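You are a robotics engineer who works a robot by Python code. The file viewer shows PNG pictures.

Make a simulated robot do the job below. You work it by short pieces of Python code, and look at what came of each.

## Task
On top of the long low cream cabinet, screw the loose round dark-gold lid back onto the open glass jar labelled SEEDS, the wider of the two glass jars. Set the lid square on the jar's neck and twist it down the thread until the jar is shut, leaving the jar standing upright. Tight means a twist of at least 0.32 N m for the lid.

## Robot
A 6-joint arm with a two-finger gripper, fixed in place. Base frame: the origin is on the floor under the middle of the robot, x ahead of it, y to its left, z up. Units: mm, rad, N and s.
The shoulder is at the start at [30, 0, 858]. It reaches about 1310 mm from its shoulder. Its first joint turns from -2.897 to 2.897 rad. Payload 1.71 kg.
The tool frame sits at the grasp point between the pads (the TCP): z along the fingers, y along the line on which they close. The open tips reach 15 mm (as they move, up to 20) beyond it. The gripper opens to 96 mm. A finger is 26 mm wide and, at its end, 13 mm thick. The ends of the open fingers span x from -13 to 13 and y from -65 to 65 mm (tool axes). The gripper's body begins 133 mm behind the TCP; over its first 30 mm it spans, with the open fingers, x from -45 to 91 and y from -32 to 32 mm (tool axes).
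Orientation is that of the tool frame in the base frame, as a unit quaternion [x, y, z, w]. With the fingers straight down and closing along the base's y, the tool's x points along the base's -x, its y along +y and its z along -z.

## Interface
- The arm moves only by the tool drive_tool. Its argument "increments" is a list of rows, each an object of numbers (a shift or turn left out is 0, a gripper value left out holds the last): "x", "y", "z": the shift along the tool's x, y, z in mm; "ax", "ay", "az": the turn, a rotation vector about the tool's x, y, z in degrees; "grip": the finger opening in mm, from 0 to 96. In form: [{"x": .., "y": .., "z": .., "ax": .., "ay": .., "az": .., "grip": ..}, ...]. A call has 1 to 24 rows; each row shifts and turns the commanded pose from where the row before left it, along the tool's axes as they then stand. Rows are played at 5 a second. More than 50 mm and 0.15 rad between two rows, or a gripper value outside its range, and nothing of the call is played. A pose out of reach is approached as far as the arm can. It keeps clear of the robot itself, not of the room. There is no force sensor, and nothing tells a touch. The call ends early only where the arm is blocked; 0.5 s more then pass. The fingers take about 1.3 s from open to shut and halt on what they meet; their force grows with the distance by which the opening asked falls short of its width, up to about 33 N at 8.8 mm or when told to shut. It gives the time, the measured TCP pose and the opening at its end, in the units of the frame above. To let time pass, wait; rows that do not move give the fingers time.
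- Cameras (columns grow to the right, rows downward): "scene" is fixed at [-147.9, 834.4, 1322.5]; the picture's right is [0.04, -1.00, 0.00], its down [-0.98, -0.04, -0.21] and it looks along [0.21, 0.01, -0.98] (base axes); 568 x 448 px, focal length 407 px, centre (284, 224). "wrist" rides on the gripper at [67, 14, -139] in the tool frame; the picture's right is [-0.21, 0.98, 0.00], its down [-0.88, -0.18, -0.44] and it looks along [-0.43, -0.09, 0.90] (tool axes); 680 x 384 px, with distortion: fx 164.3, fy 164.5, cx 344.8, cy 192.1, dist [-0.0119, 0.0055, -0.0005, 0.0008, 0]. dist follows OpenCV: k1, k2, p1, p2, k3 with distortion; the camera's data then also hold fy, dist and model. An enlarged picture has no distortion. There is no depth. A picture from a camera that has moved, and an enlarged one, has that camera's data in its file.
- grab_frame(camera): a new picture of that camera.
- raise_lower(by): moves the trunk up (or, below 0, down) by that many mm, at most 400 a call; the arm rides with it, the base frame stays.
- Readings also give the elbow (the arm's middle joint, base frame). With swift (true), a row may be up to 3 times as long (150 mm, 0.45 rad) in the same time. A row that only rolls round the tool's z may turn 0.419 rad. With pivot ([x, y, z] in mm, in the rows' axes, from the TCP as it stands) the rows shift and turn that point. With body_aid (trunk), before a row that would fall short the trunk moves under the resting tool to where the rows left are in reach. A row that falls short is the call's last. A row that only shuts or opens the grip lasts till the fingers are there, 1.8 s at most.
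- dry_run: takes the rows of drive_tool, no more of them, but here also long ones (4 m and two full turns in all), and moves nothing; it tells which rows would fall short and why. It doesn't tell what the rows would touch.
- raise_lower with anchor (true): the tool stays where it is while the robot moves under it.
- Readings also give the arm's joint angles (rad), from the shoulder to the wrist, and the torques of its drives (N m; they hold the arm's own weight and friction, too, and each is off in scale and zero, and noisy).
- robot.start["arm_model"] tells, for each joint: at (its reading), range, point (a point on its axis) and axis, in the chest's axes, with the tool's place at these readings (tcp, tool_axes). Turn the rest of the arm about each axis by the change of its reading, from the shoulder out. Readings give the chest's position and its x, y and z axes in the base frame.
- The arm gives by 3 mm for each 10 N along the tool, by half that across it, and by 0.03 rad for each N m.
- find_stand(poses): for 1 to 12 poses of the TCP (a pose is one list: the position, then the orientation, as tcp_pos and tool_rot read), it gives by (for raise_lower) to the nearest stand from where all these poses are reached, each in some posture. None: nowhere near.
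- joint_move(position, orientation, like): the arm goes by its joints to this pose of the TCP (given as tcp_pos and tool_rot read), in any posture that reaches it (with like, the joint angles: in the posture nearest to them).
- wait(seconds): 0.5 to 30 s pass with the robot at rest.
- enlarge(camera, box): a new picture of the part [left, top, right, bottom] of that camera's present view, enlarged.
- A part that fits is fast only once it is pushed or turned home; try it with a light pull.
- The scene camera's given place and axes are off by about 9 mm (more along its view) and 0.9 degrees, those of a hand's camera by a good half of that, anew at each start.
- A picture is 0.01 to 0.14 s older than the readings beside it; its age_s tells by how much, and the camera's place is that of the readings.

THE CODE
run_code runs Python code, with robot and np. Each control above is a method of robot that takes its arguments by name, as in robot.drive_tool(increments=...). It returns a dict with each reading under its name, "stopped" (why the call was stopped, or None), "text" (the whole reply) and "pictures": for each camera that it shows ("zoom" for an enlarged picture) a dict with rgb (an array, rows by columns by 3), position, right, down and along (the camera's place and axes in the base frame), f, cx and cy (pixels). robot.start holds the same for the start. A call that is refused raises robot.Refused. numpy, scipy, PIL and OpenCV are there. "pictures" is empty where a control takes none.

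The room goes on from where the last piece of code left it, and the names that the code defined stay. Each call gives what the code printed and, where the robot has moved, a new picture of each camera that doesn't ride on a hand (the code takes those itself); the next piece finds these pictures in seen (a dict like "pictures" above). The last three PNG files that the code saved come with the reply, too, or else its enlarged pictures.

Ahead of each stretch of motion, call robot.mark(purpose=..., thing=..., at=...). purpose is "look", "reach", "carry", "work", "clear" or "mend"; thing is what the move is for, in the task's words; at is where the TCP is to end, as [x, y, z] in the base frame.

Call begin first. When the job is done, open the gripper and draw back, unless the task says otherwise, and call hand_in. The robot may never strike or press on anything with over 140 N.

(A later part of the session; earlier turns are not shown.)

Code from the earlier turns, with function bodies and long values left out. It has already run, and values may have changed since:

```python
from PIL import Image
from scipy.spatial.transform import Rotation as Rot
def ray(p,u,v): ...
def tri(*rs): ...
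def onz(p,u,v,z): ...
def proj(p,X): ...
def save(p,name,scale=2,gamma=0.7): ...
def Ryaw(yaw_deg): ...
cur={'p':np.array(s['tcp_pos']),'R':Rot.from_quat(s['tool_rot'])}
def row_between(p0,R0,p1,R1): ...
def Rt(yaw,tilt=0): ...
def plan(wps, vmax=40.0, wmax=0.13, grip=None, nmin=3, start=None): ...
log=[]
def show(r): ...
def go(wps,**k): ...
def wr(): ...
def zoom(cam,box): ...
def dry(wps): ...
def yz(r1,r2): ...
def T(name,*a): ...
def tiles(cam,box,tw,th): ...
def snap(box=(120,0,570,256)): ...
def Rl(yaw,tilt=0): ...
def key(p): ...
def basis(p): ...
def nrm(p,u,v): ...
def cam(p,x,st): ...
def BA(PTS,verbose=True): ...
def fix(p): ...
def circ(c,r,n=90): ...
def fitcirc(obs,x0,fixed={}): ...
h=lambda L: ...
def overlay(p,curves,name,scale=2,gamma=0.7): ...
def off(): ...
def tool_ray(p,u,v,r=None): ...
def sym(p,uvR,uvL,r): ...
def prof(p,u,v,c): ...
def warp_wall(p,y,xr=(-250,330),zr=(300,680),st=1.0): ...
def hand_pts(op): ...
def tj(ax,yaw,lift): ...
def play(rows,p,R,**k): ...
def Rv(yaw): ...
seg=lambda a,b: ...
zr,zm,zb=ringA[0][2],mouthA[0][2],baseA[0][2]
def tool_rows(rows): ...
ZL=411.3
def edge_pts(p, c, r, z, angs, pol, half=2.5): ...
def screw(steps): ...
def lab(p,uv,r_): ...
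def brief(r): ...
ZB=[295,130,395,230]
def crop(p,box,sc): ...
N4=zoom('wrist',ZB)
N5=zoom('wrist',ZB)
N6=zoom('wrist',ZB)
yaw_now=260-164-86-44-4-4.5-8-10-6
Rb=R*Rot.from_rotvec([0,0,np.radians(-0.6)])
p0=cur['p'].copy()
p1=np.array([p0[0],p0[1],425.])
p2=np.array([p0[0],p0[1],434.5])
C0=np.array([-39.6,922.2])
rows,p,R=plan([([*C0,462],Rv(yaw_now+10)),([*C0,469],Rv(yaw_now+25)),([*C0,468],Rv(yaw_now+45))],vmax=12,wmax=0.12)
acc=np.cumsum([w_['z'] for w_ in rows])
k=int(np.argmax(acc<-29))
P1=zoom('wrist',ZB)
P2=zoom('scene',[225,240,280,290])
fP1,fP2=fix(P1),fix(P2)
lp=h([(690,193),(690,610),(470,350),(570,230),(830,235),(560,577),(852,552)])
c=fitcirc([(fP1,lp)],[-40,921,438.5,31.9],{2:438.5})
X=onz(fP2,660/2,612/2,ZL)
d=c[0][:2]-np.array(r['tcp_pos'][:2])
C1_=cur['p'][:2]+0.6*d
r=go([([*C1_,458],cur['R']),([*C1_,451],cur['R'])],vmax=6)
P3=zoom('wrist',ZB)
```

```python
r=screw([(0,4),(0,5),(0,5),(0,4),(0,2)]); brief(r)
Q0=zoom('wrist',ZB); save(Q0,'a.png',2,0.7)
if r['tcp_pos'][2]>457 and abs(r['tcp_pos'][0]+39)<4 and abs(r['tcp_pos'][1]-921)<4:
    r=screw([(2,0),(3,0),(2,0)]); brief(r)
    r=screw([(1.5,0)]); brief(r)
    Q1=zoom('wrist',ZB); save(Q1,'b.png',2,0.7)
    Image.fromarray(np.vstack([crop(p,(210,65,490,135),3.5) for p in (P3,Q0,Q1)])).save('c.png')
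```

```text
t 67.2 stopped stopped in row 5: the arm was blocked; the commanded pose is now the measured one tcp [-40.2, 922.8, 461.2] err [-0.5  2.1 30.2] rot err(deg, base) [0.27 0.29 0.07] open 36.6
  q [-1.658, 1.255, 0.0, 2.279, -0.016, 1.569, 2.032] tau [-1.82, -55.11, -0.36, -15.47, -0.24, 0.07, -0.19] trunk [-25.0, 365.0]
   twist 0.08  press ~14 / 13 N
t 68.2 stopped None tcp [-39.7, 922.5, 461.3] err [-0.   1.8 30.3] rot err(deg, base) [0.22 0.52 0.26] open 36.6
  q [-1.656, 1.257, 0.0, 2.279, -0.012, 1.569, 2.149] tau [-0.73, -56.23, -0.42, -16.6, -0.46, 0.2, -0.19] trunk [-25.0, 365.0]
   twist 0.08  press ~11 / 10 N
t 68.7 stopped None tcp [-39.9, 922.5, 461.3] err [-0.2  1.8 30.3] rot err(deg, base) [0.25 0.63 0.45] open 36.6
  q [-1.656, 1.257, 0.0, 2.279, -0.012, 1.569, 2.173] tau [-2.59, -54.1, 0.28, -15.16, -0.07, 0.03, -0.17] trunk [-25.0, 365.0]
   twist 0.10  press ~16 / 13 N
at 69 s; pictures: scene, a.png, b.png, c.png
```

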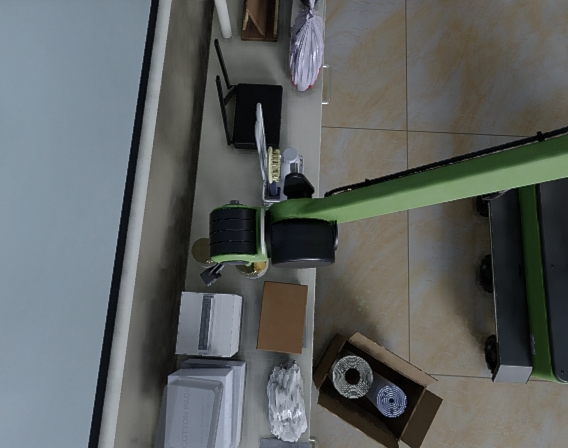

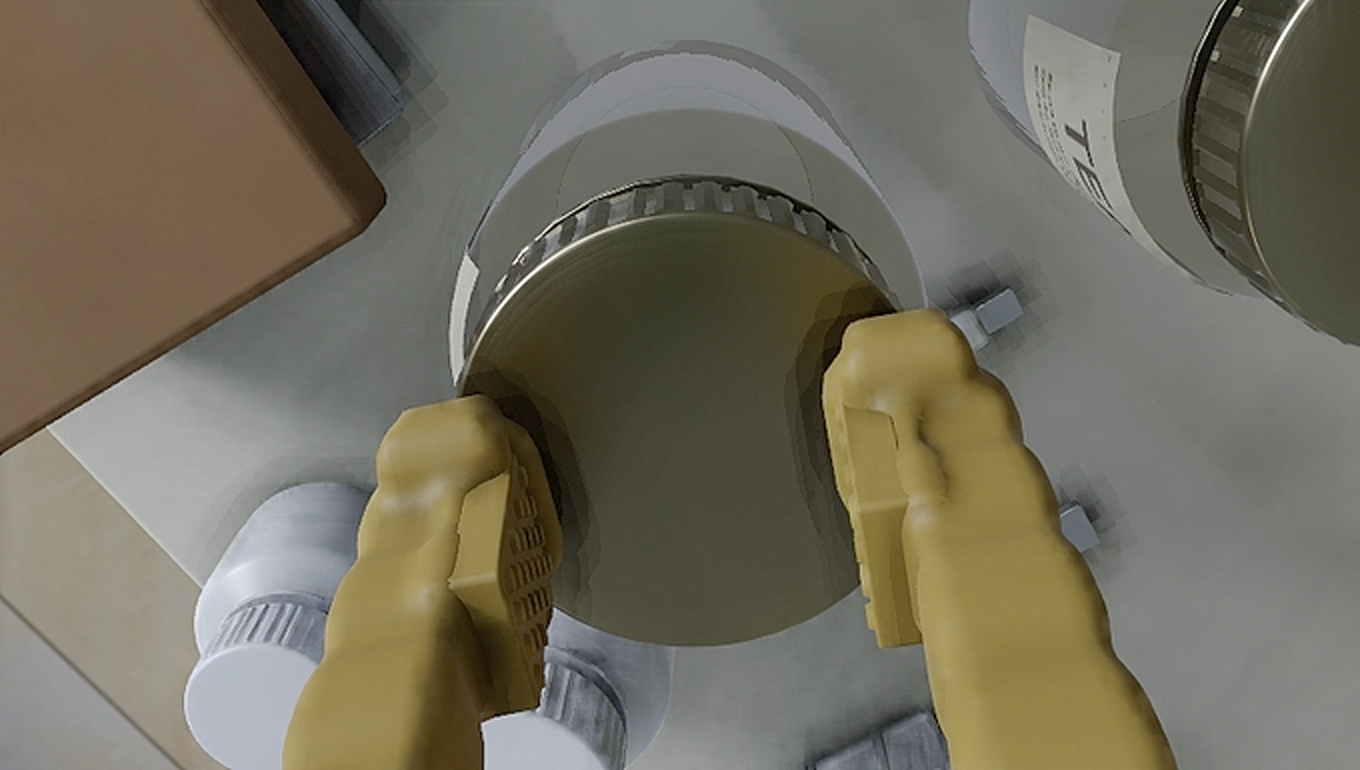

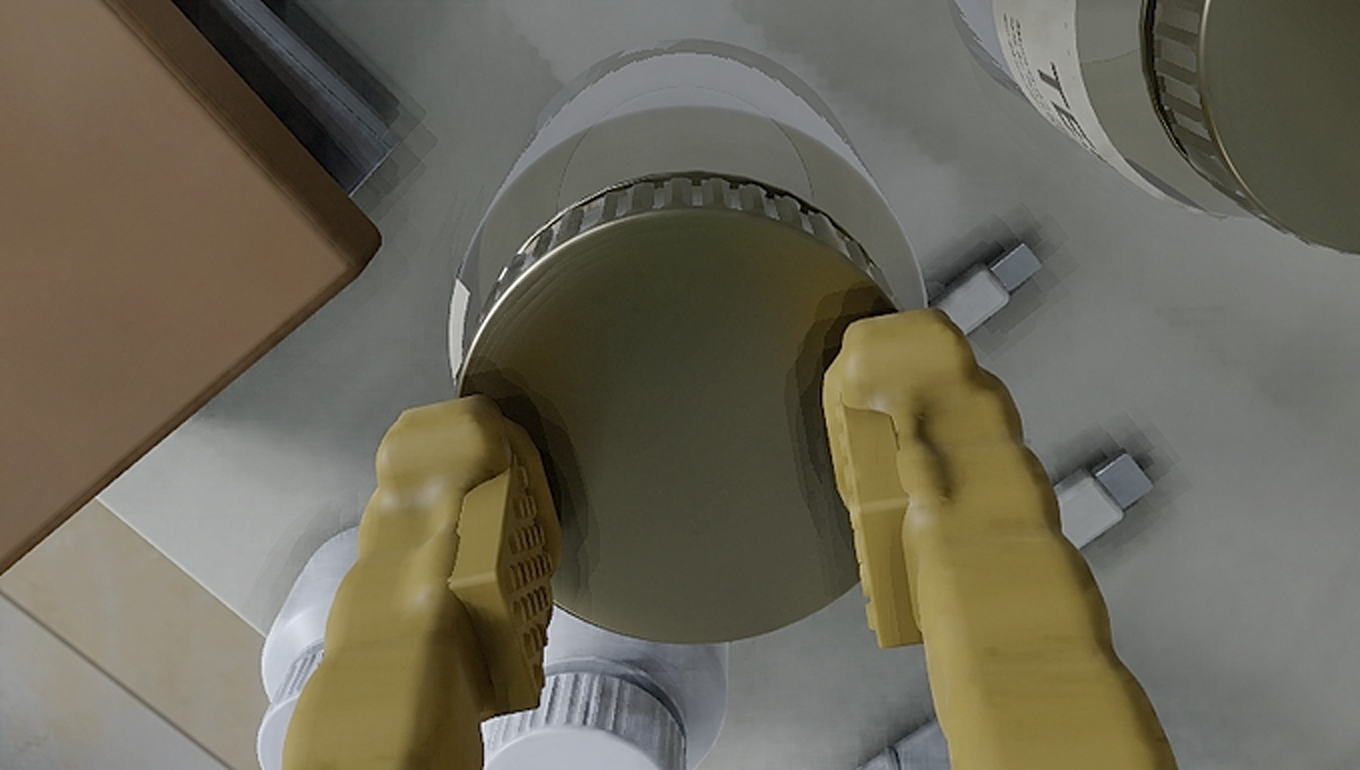

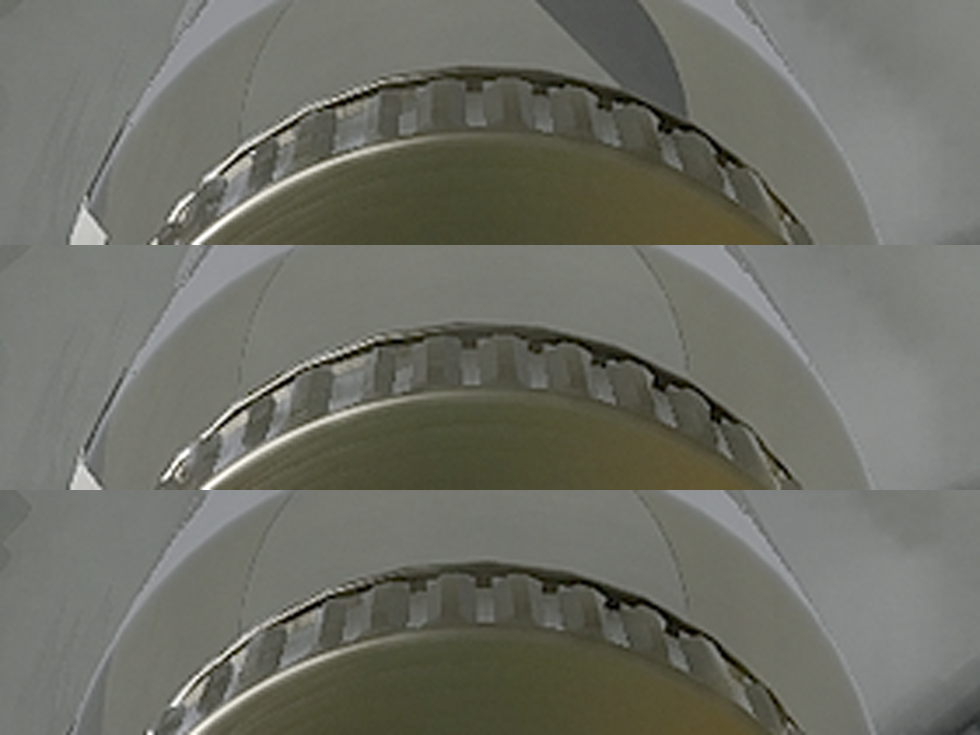

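```python
cur['p']=np.array([-39.9,922.4,455.6]); cur['R']=Rot.from_rotvec(np.radians([0.2,0.3,0]))*cur['R']
r=screw([(0,4),(0,4),(0,4),(0,3),(0,2.5),(0,2)]); brief(r)
Q2=zoom('wrist',ZB)
if r['stopped'] is None:
    r=screw([(1.5,0),(2,0),(1.5,0)]); brief(r)
if r['stopped'] is None:
    r=screw([(1.5,0)]); brief(r)
Q3=zoom('wrist',ZB); save(Q3,'b.png',2,0.7)
Image.fromarray(np.vstack([crop(p,(210,65,490,165),3.5) for p in (Q2,Q3)])).save('c.png')
```

```text
t 70.0 stopped None tcp [-39.9, 922.3, 460.7] err [ 0.  -0.1 24.6] rot err(deg, base) [0.24 0.16 0.46] open 36.6
  q [-1.656, 1.262, 0.0, 2.281, -0.012, 1.569, 2.175] tau [-1.99, -25.76, -0.46, 7.8, -0.21, 0.54, -0.17] trunk [-25.0, 365.0]
   twist 0.10  press ~72 / 68 N
t 70.9 stopped None tcp [-39.9, 922.5, 460.7] err [ 0.   0.1 24.6] rot err(deg, base) [0.03 0.21 1.28] open 36.6
  q [-1.656, 1.264, 0.0, 2.279, -0.012, 1.573, 2.248] tau [-0.13, -25.04, 0.14, 6.84, -0.62, -0.29, 0.05] trunk [-25.0, 365.0]
   twist 0.32  press ~74 / 66 N
t 71.3 stopped None tcp [-39.8, 922.3, 460.7] err [ 0.1 -0.1 24.6] rot err(deg, base) [0.21 0.39 1.23] open 36.6
  q [-1.656, 1.262, 0.0, 2.281, -0.01, 1.569, 2.274] tau [-0.29, -26.23, 0.51, 8.35, -0.82, 0.44, 0.11] trunk [-25.0, 365.0]
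   twist 0.38  press ~71 / 69 N
at 71 s; pictures: scene, b.png, c.png
```

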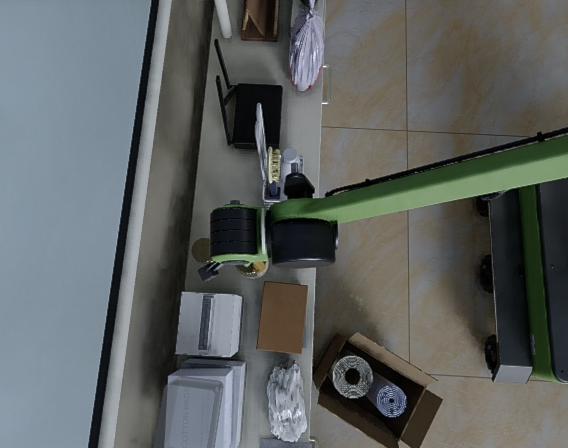

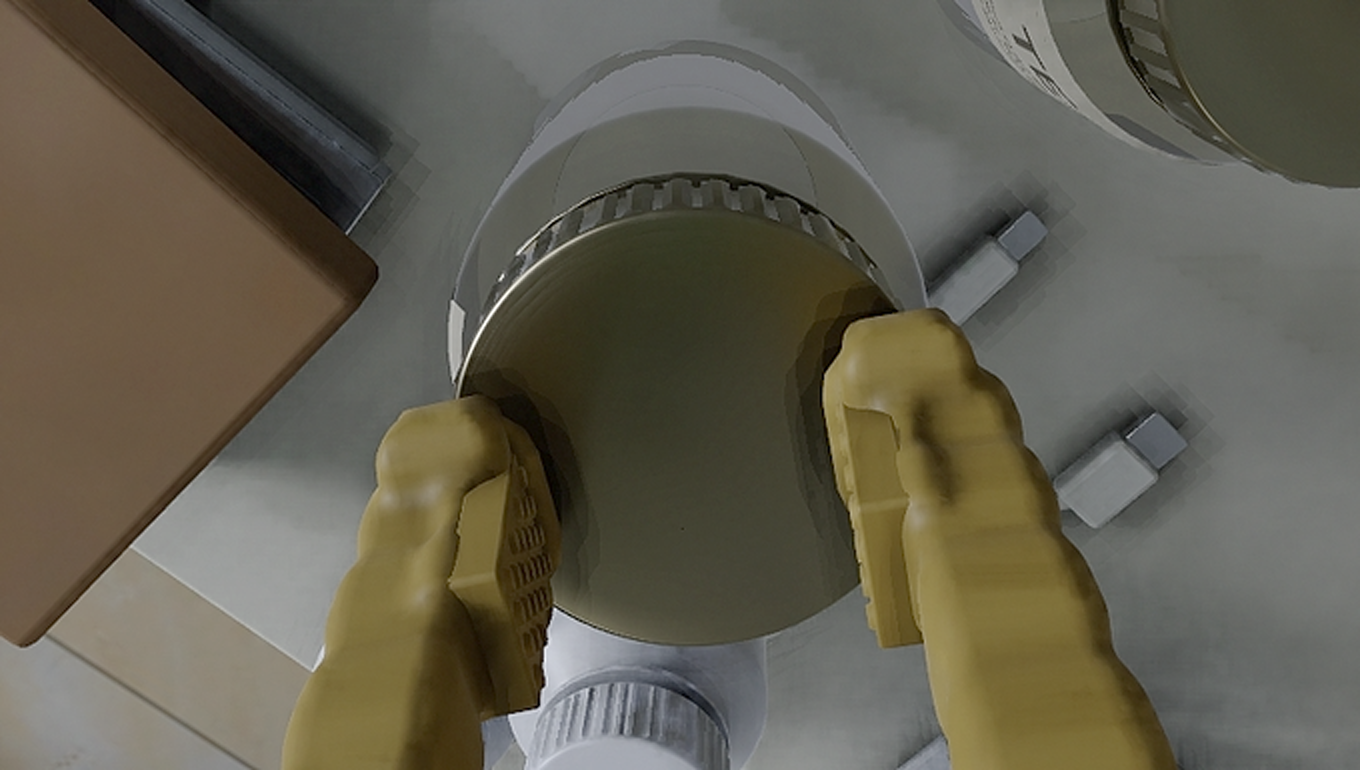

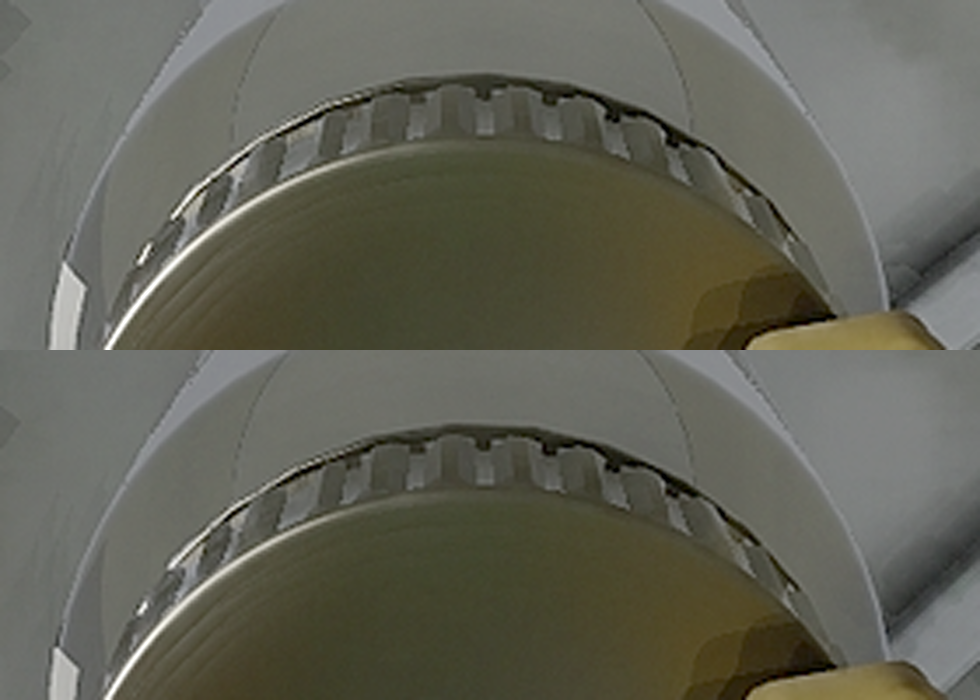

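```python
r=screw([(2,0),(3,0),(2,0),(1.5,0)]); brief(r)
if r['stopped'] is None: r=screw([(1.5,0)]); brief(r)
Q4=zoom('wrist',ZB); save(Q4,'b.png',2,0.7)
Image.fromarray(np.vstack([crop(p,(210,65,490,195),3.5) for p in (Q3,Q4)])).save('c.png')
```

```text
t 72.3 stopped None tcp [-39.1, 920.6, 461.2] err [ 0.8 -1.8 25.1] rot err(deg, base) [0.4  0.17 1.21] open 36.6
  q [-1.656, 1.26, 0.0, 2.285, -0.012, 1.567, 2.419] tau [-2.5, -25.43, 0.15, 7.59, 0.37, 0.27, 0.18] trunk [-25.0, 365.0]
   twist 0.45  press ~73 / 68 N
t 72.7 stopped None tcp [-39.2, 920.6, 461.2] err [ 0.7 -1.8 25.1] rot err(deg, base) [0.45 0.27 1.58] open 36.6
  q [-1.656, 1.26, 0.0, 2.285, -0.012, 1.567, 2.442] tau [-1.66, -25.06, -0.12, 4.51, 0.24, -0.11, 0.34] trunk [-25.0, 365.0]
   twist 0.61  press ~74 / 60 N
at 73 s; pictures: scene, b.png, c.png
```

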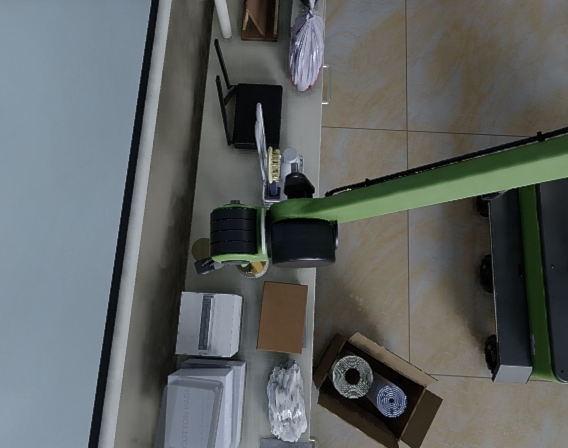

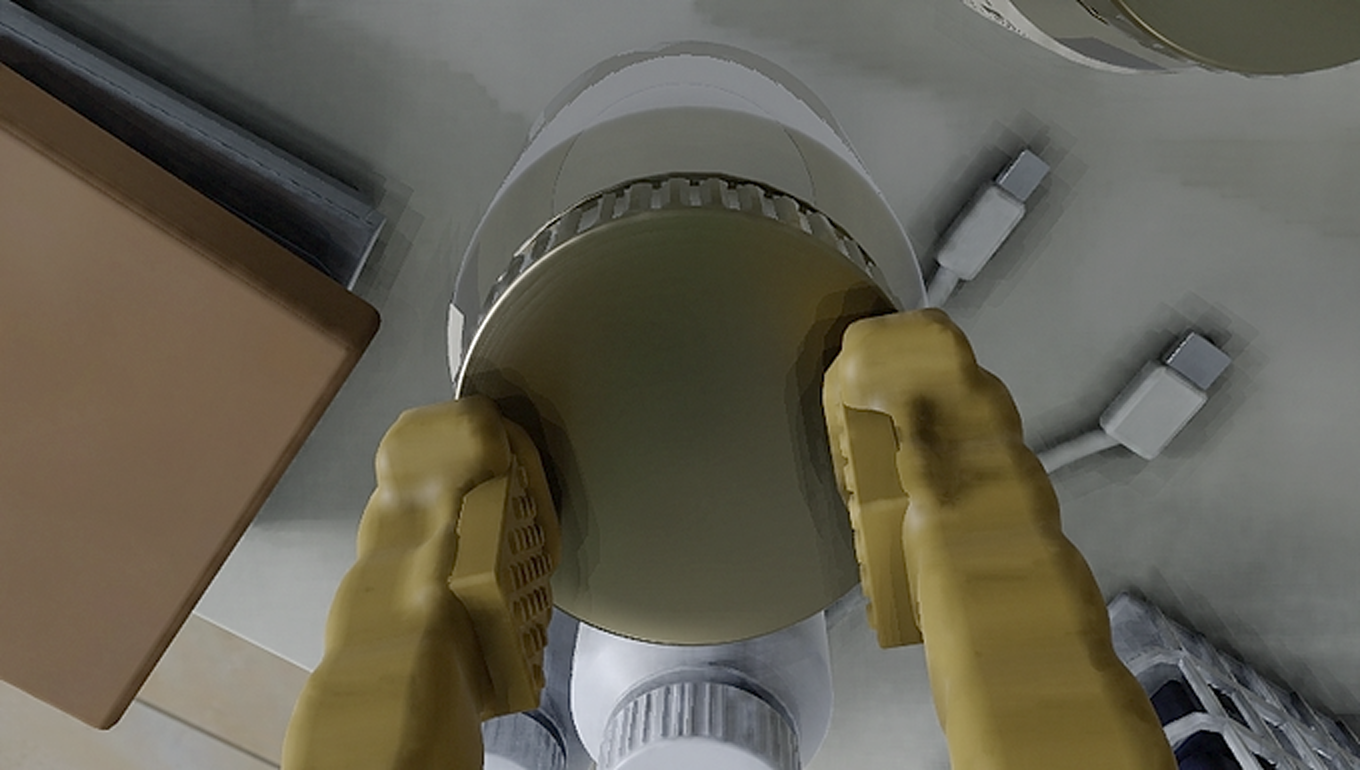

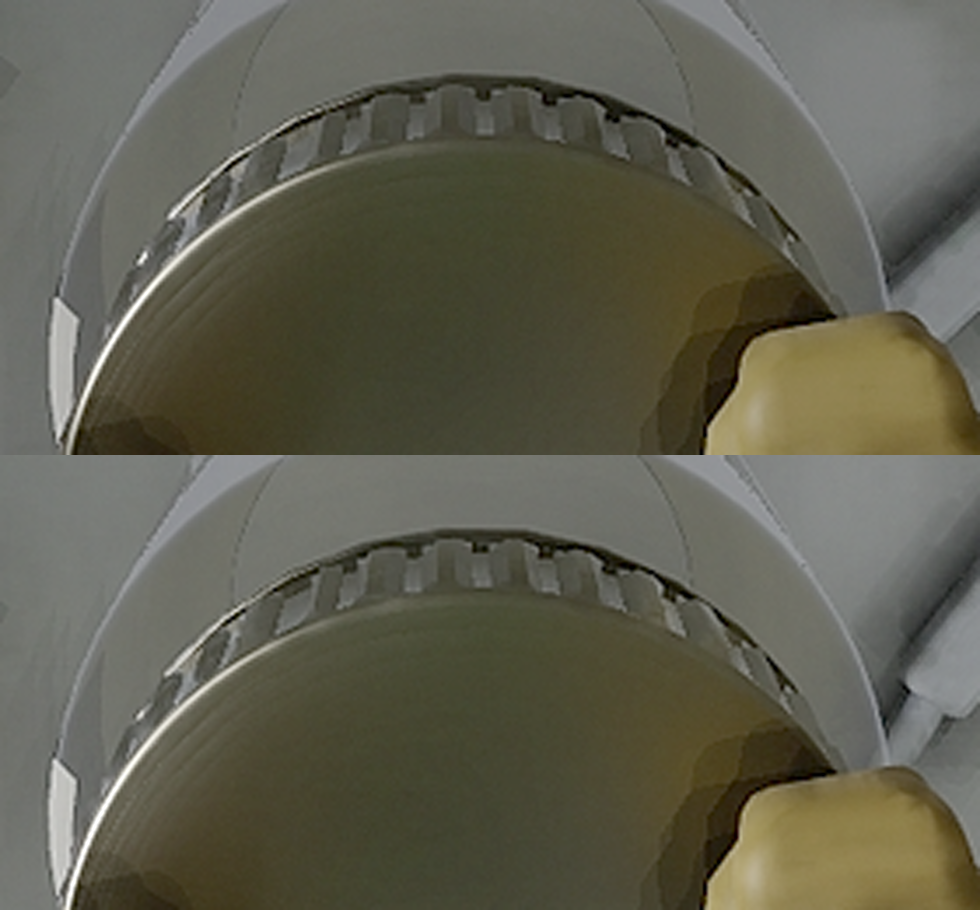

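```python
robot.mark(purpose='clear',thing='lid on the glass jar labelled SEEDS',at=[-39.5,921.5,466])
R=cur['R']; Rb=R*Rot.from_rotvec([0,0,np.radians(-0.5)]); p0=cur['p'].copy()
ps=[p0+[0,0,d] for d in (7,17,27,33)]
rows=[row_between(p0,R,ps[0],R),row_between(ps[0],R,ps[1],Rb),row_between(ps[1],Rb,ps[2],Rb),row_between(ps[2],Rb,ps[3],Rb)]
rows[3]['grip']=77
r=play(rows,ps[3],Rb); brief(r)
U1=zoom('wrist',ZB); save(U1,'a.png',2,0.7)
U2=zoom('scene',[225,240,280,290]); save(U2,'b.png',2,0.7)
Rm=Rot.from_quat(r['tool_rot']); print('yaw',np.degrees(np.arctan2(*Rm.apply([-1,0,0])[[1,0]])),Rm.apply([0,0,1]))
```

```text
t 74.0 stopped None tcp [-38.5, 922.1, 471.0] err [ 1.4 -0.3  1.9] rot err(deg, base) [ 0.09  0.3  -0.16] open 76.9
  q [-1.656, 1.239, 0.0, 2.272, -0.01, 1.567, 2.461] tau [-2.47, -61.59, 0.07, -20.84, -0.36, -0.02, -0.26] trunk [-25.0, 365.0]
   twist 0.01  press ~1 / -0 N
yaw -46.15653526646374 [-0.00473565  0.00419169 -0.99998   ]
at 74 s; pictures: scene, a.png, b.png
```

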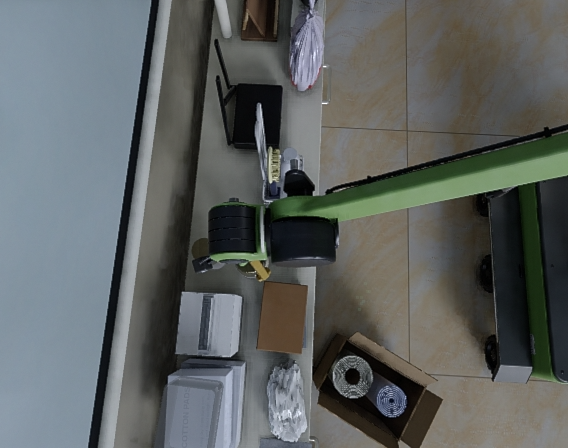

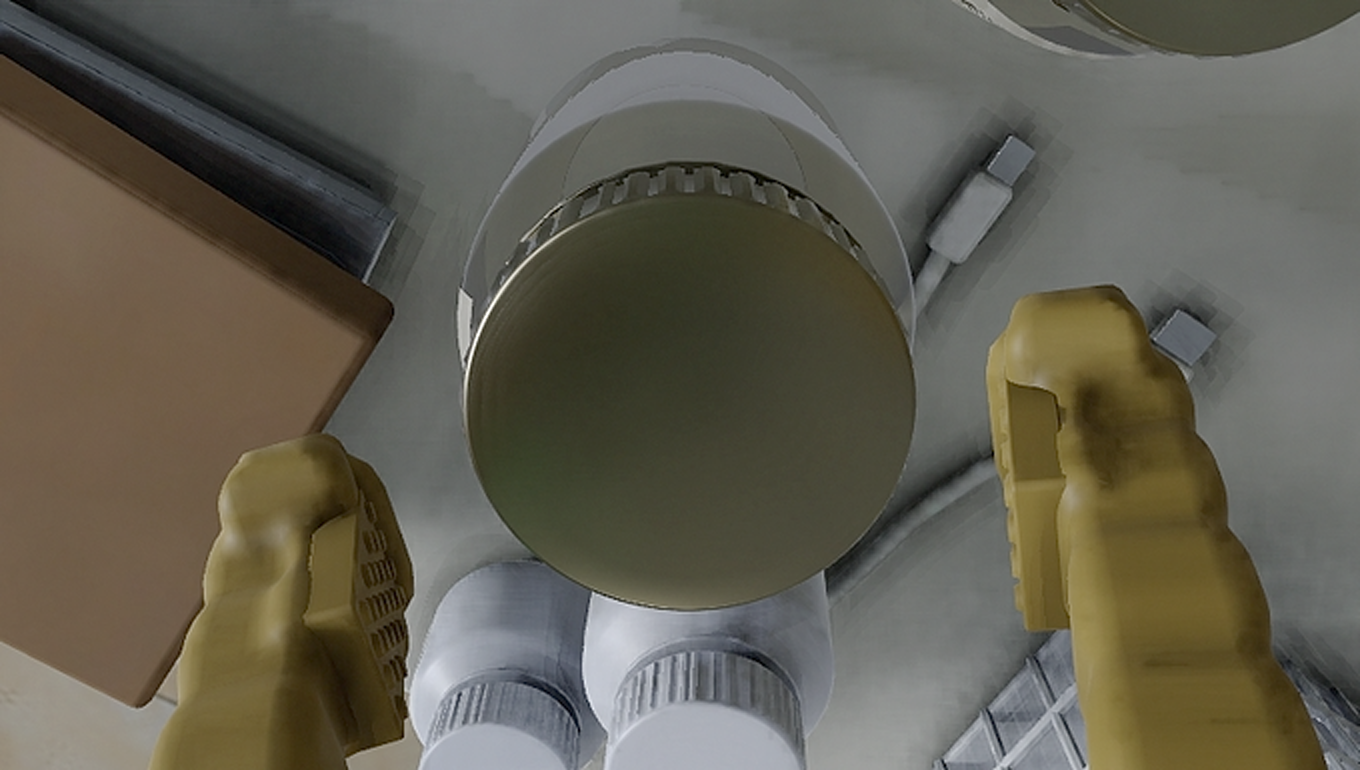

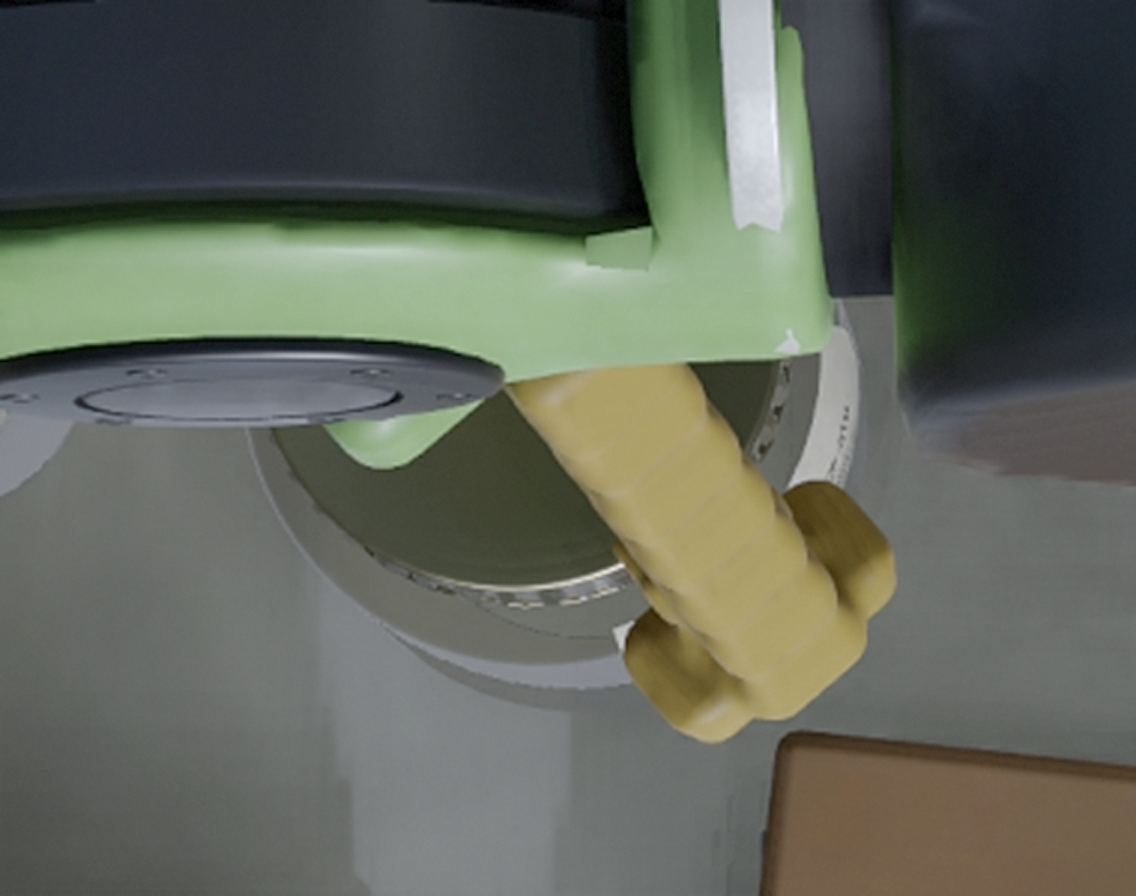

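```python
fU1,fU2=fix(U1),fix(U2)
c=fitcirc([(fU1,h([(690,195),(692,610),(467,400),(915,400),(540,250),(835,245),(535,555),(850,550)]))],[-40,921,440,31.9],{2:440.5}); print(c)
X=onz(fU2,613/2,628/2,ZL); la=np.degrees(np.arctan2(X[1]-921.0,X[0]+41.0))%360; print('label',la)
d=c[0][:2]-np.array(r['tcp_pos'][:2]); print(d)
CX=cur['p'][:2]+0.7*d; ZG=441.5
robot.mark(purpose='reach',thing='glass jar labelled SEEDS',at=[-39,921,443])
r=go([([*CX,ZG],cur['R'])],vmax=14)
r=robot.drive_tool(increments=[{'grip':59}]); show(r); brief(r)
V0=zoom('wrist',ZB); save(V0,'a.png',2,0.7)
```

```text
(array([-38.9, 920. , 440.5,  31.6]), 0.13)
label 201.62622661521448
[-0.4 -2.1]
t 75.3 stopped None tcp [-39.8, 920.5, 443.3] err [ 0.4 -0.4  1.8] rot err(deg, base) [ 0.09  0.3  -0.16] open 76.9
  q [-1.656, 1.279, 0.0, 2.299, -0.01, 1.567, 2.461] tau [-2.15, -61.02, 0.06, -20.65, -0.35, 0.04, -0.14] trunk [-25.0, 365.0]
t 76.2 stopped None tcp [-39.4, 920.8, 442.9] err [ 0.8 -0.1  1.4] rot err(deg, base) [ 0.06 -0.06 -0.16] open 64.5
  q [-1.658, 1.281, 0.0, 2.297, -0.019, 1.567, 2.463] tau [-2.77, -61.6, -0.47, -20.21, -0.15, 0.08, -0.29] trunk [-25.0, 365.0]
   twist -0.02  press ~1 / 1 N
at 76 s; pictures: scene, a.png
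```

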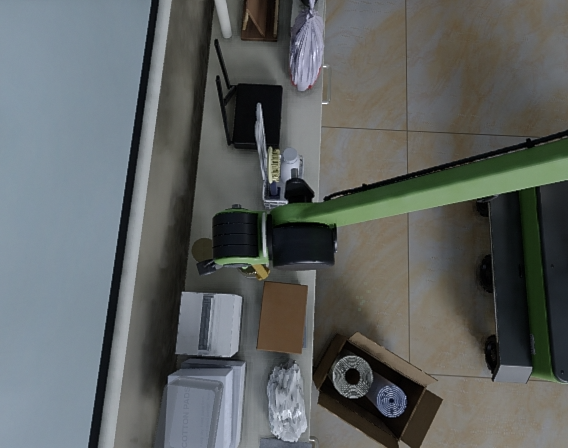

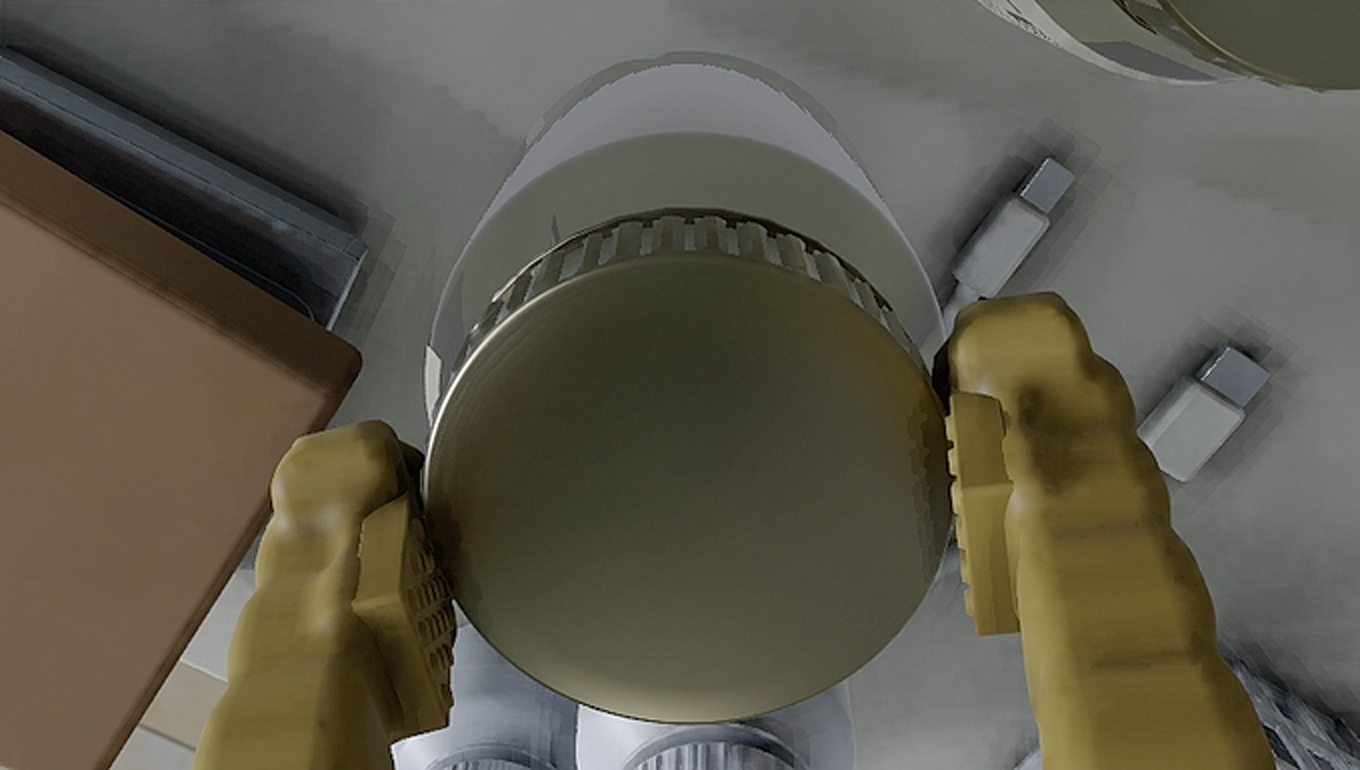

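```python
robot.mark(purpose='carry',thing='glass jar labelled SEEDS',at=[-39.5,923.5,443])
p0=cur['p'].copy(); R0=cur['R']; Z=lambda a:Rot.from_euler('z',a,degrees=True)*R0
r=go([(p0+[0,0.5,1.0],Z(10)),(p0+[0,2.3,1.0],Z(50)),(p0+[0,2.8,0],Z(62))],wmax=0.14); brief(r)
V1=zoom('wrist',ZB); save(V1,'a.png',2,0.7)
r=robot.drive_tool(increments=[{'grip':76}]); show(r)
V2=zoom('wrist',ZB); save(V2,'b.png',2,0.7)
Image.fromarray(np.vstack([crop(p,(200,85,490,215),3.5) for p in (V0,V2)])).save('c.png')
```

```text
t 78.6 stopped None tcp [-39.3, 923.8, 444.1] err [0.9 0.1 2.6] rot err(deg, base) [-0.02  0.12  0.1 ] open 64.5
  q [-1.656, 1.286, 0.0, 2.29, -0.009, 1.571, 1.374] tau [-2.46, -63.38, 0.0, -21.1, -0.39, -0.11, -0.22] trunk [-25.0, 365.0]
   twist 0.05  press ~-3 / -1 N
t 79.3 stopped None tcp [-39.4, 923.9, 444.2] err [0.8 0.2 2.7] rot err(deg, base) [-0.14  0.22 -0.01] open 76.3
  q [-1.655, 1.286, 0.0, 2.288, -0.009, 1.571, 1.374] tau [-2.27, -61.86, -0.48, -21.21, -0.19, -0.08, -0.28] trunk [-25.0, 365.0]
at 79 s; pictures: scene, a.png, b.png, c.png
```

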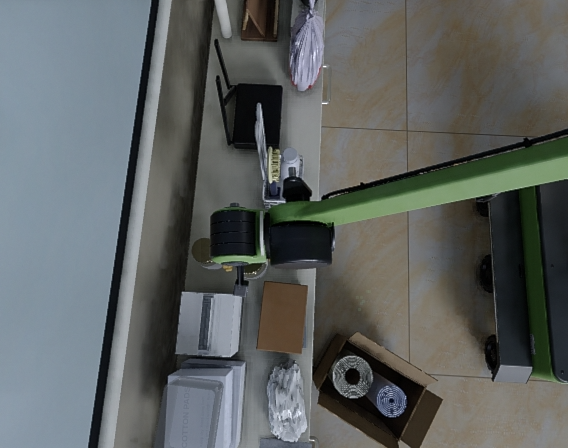

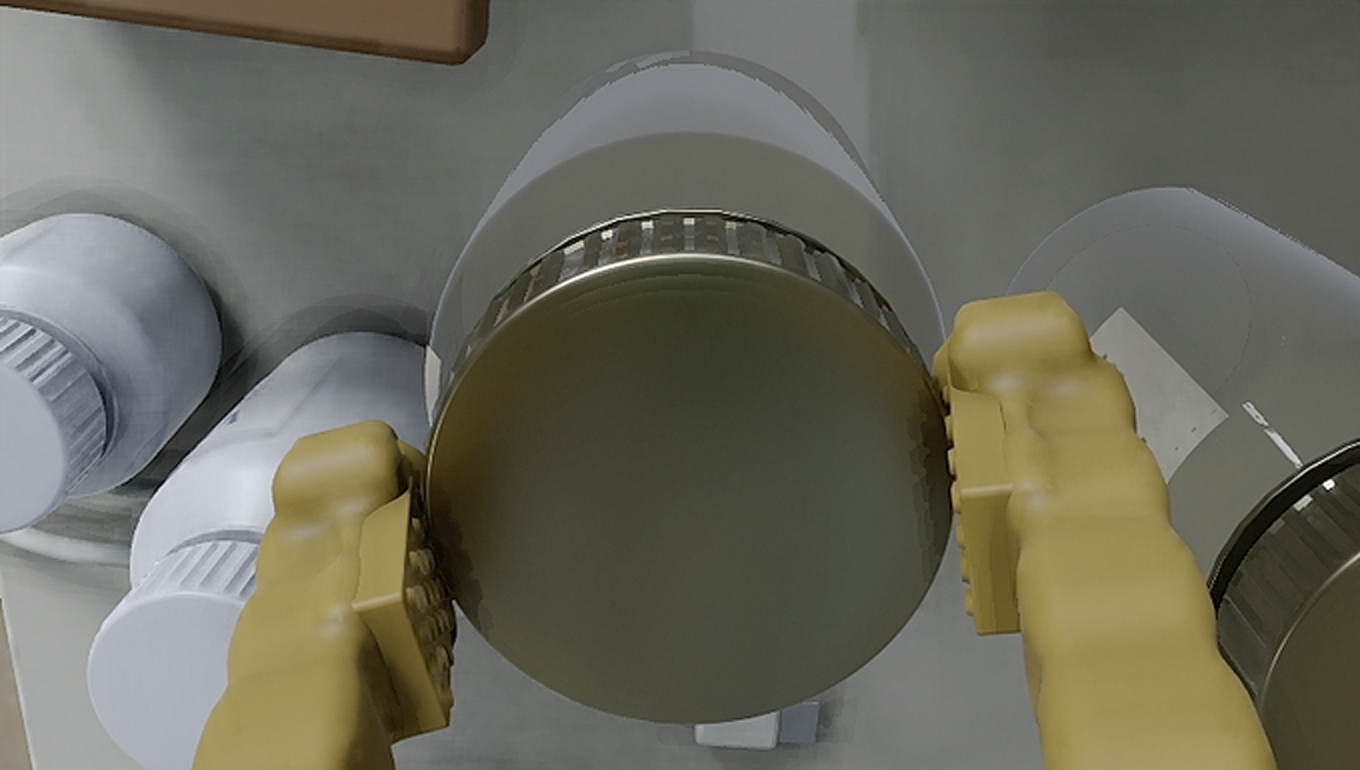

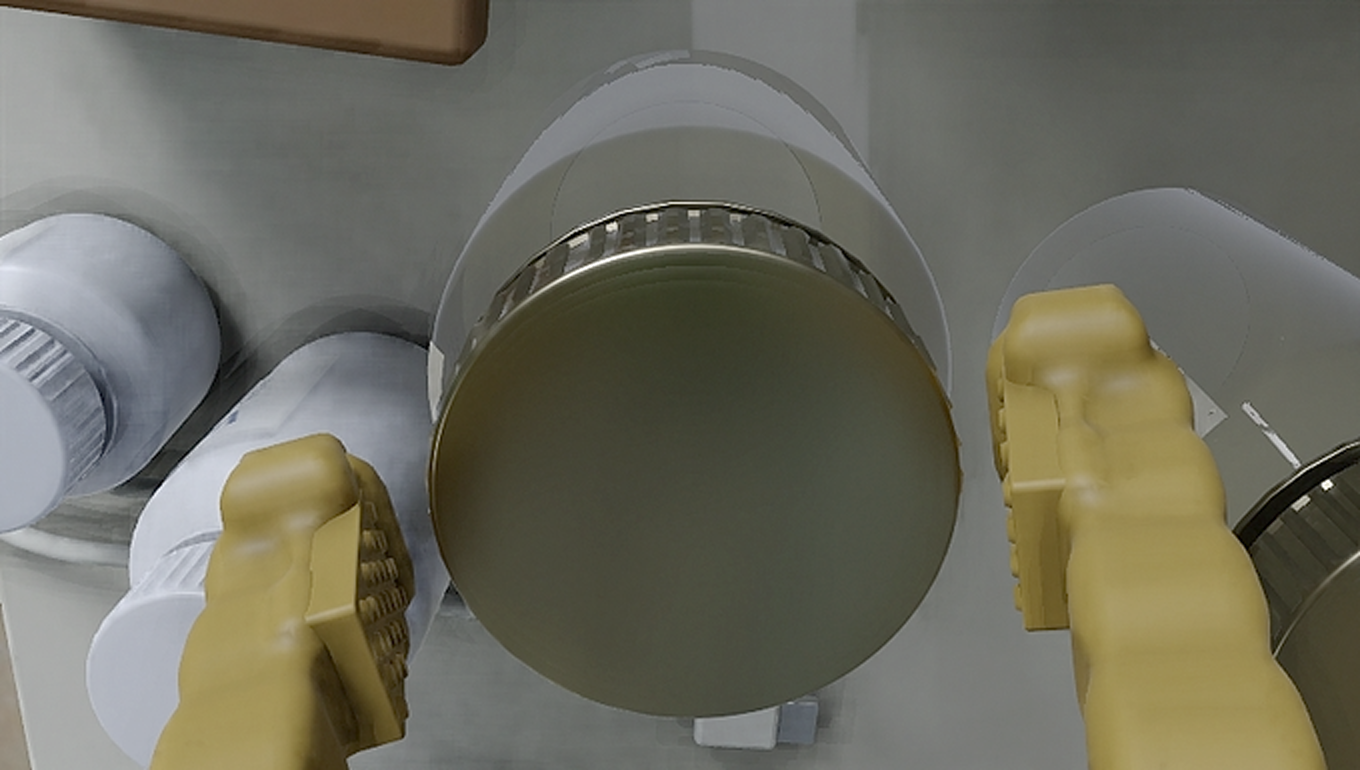

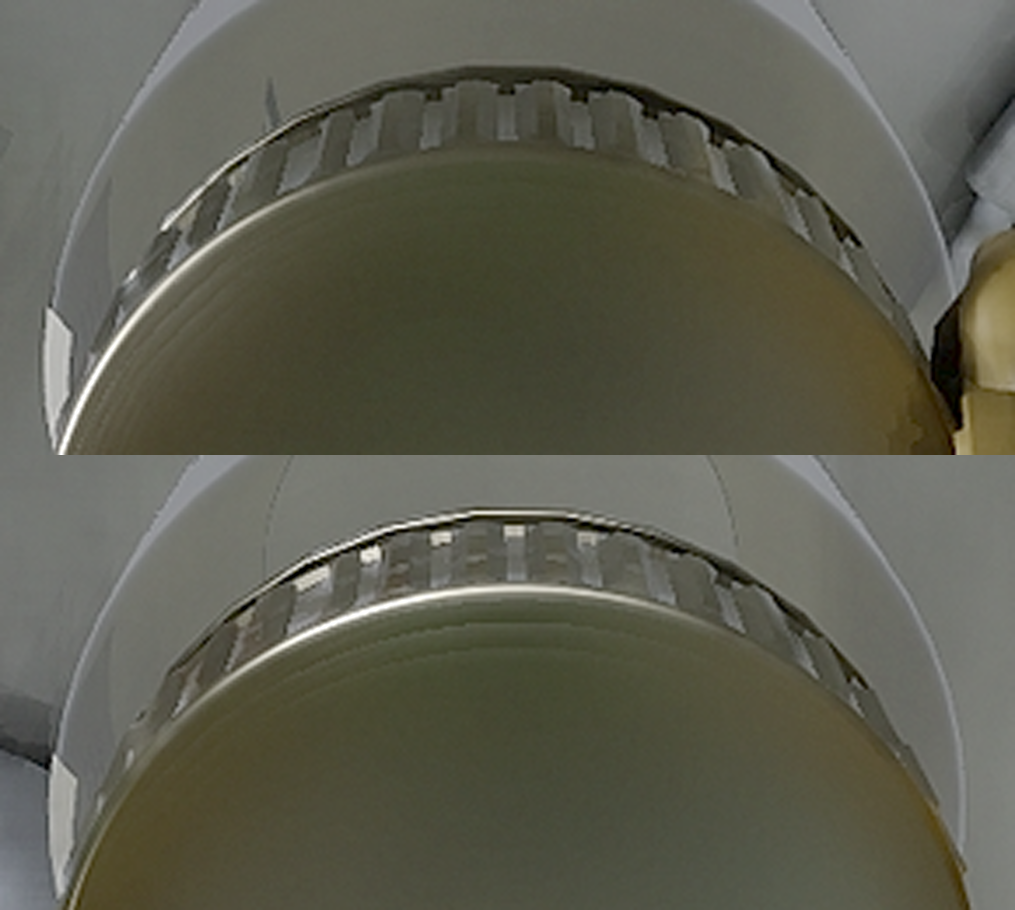

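```python
cur['p']=cur['p']+np.array([0.8,0.1,1.9]); cur['R']=Rot.from_rotvec(np.radians([-0.15,-0.15,0]))*cur['R']
fV2=fix(V2)
c=fitcirc([(fV2,h([(695,243),(695,717),(431,480),(960,480),(520,305),(865,300),(510,655),(880,650)]))],[-40,923,440,31.9],{2:440.5}); print(c)
JS=np.array([-39.6,923.3])
R91=Rl(91,41); z91=R91.apply([0,0,1]); G3p=np.array([*JS,393.5])+21*z91
wp=[([-39.5,923,472],Rl(20,0)),([-39,908,495],Rl(52,16)),([-38.5,880,478],Rl(84,35)),(G3p-100*z91,R91),(G3p-45*z91,R91)]
rows,p,R=plan(wp,vmax=28,wmax=0.135); rows[3]['grip']=96; print(len(rows))
robot.mark(purpose='reach',thing='glass jar labelled SEEDS',at=[float(a) for a in G3p])
r=play(rows,p,R)
X1=zoom('wrist',[260,90,440,250]); f=fix(X1)
overlay(f,[(circ([*JS,zr],32.2),(0,255,255)),(circ([*JS,zb],27.5),(0,255,0))],'b.png')
save(wr(),'a.png',2)
```

```text
(array([-40.7, 922.3, 440.5,  32. ]), 0.16)
16
t 82.9 stopped None tcp [-38.3, 906.7, 410.2] err [ 1.  -0.9 -1.4] rot err(deg, base) [ 0.22  0.33 -0.01] open 95.6
  q [-1.67, 1.227, 0.0, 2.754, -0.079, 0.855, 0.106] tau [-2.13, -54.92, 0.08, -13.68, -0.38, -0.73, -0.24] trunk [-25.0, 365.0]
at 83 s; pictures: scene, b.png, a.png
```

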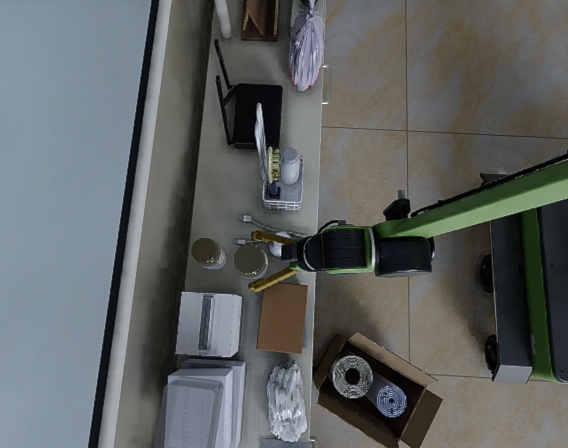

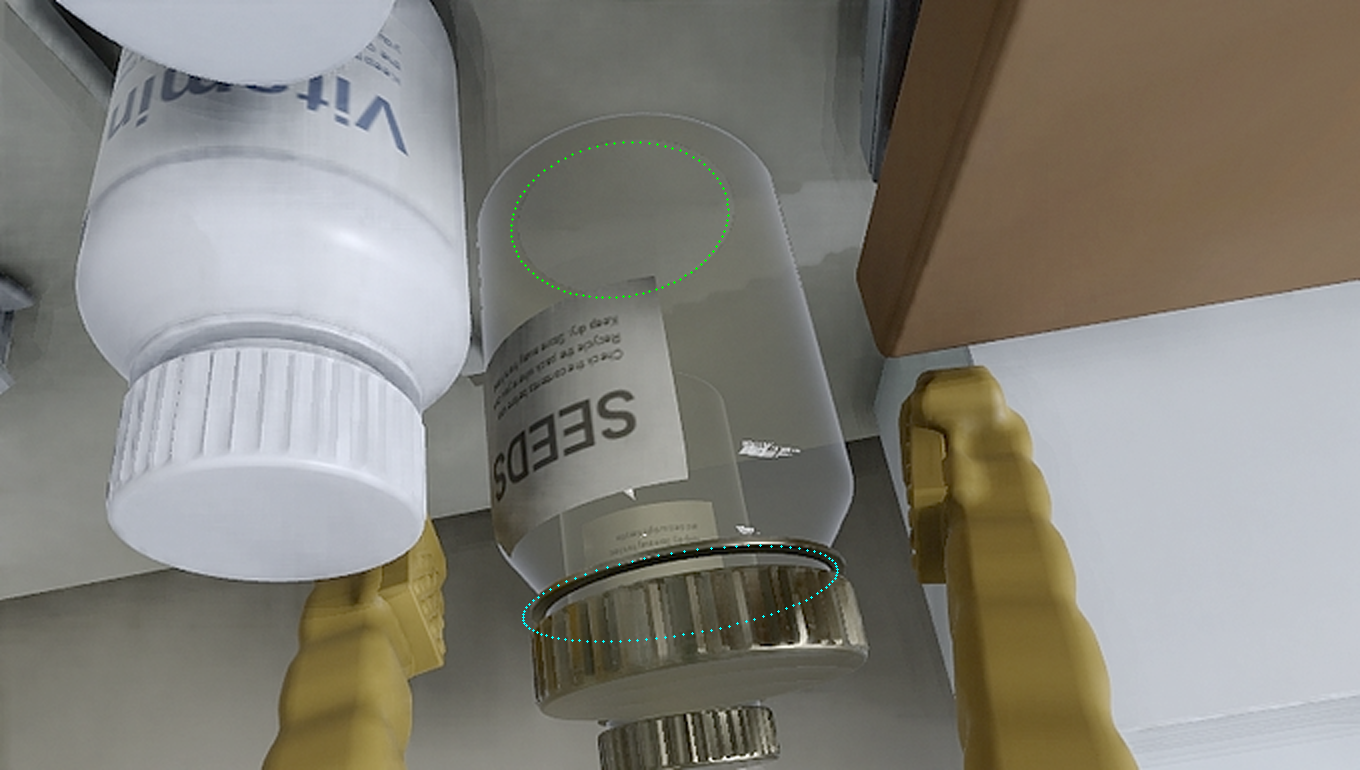

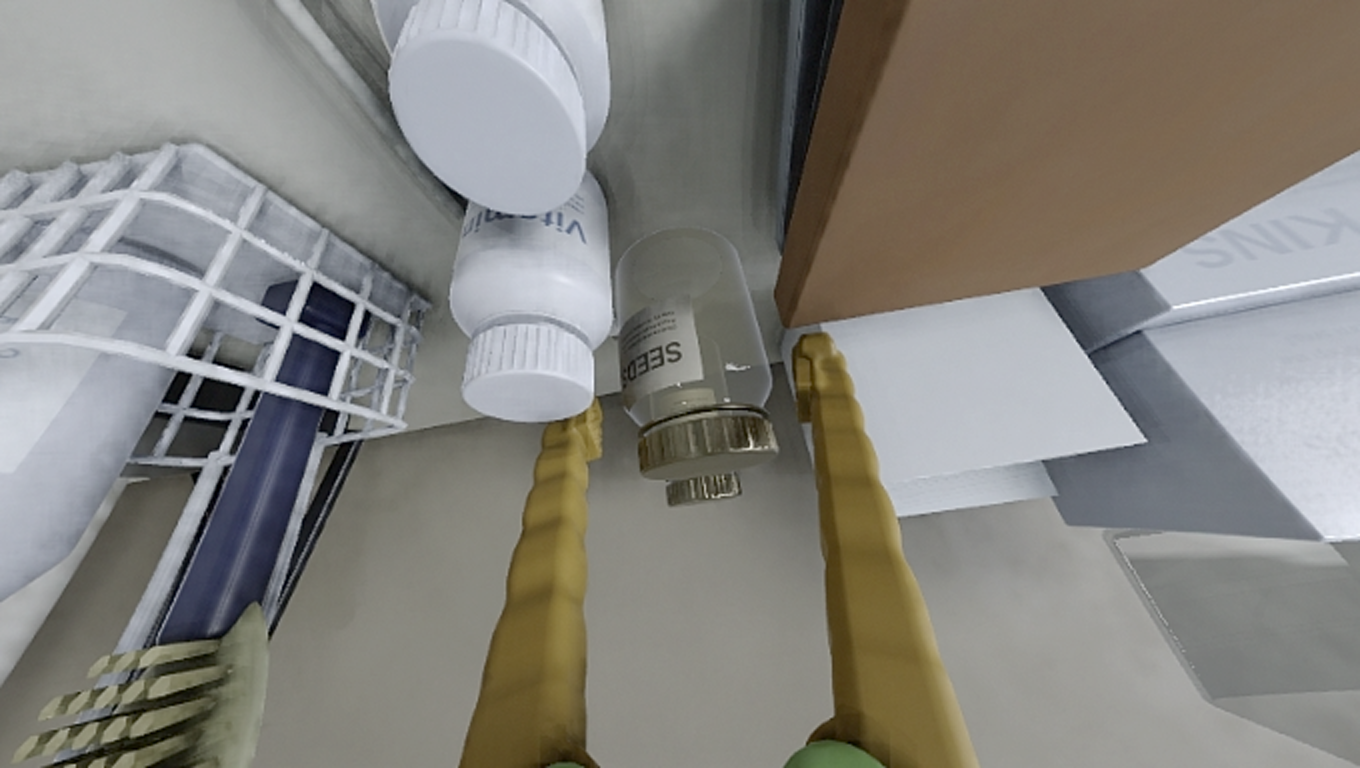

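```python
f=fix(X1); c=fitcirc([(f,h([(531,612),(846,565),(740,541),(620,560)]))],[-40,923,zr,32.2],{2:zr-1,3:32.2})[0]; r=log[-1]
t_=Rot.from_quat(r['tool_rot']).inv().apply(c[:3]-r['tcp_pos']); print(c,t_)
cb=fitcirc([(f,h([(516,225),(625,143),(734,210)]))],[-40,923,zb,27.4],{2:zb,3:27.4})[0]; print(cb)
G3c=G3p+np.array([-1.7,0,1.0])
r=go([(G3c-25*z91,R91),(G3c,R91)],vmax=14)
X2=zoom('wrist',[260,110,440,280]); save(X2,'a.png',2)
```

```text
[-41.3 924.2 421.4  32.2] [-20.56983046   2.76107906   3.15412704]
[-41.  923.6 324.7  27.4]
t 84.5 stopped None tcp [-42.1, 935.4, 378.4] err [-0.6 -1.7 -0.3] rot err(deg, base) [ 0.22  0.33 -0.01] open 95.6
  q [-1.669, 1.311, 0.0, 2.714, -0.079, 0.855, 0.106] tau [-1.89, -56.34, -0.17, -14.29, -0.37, -0.88, -0.26] trunk [-25.0, 365.0]
at 85 s; pictures: scene, a.png
```

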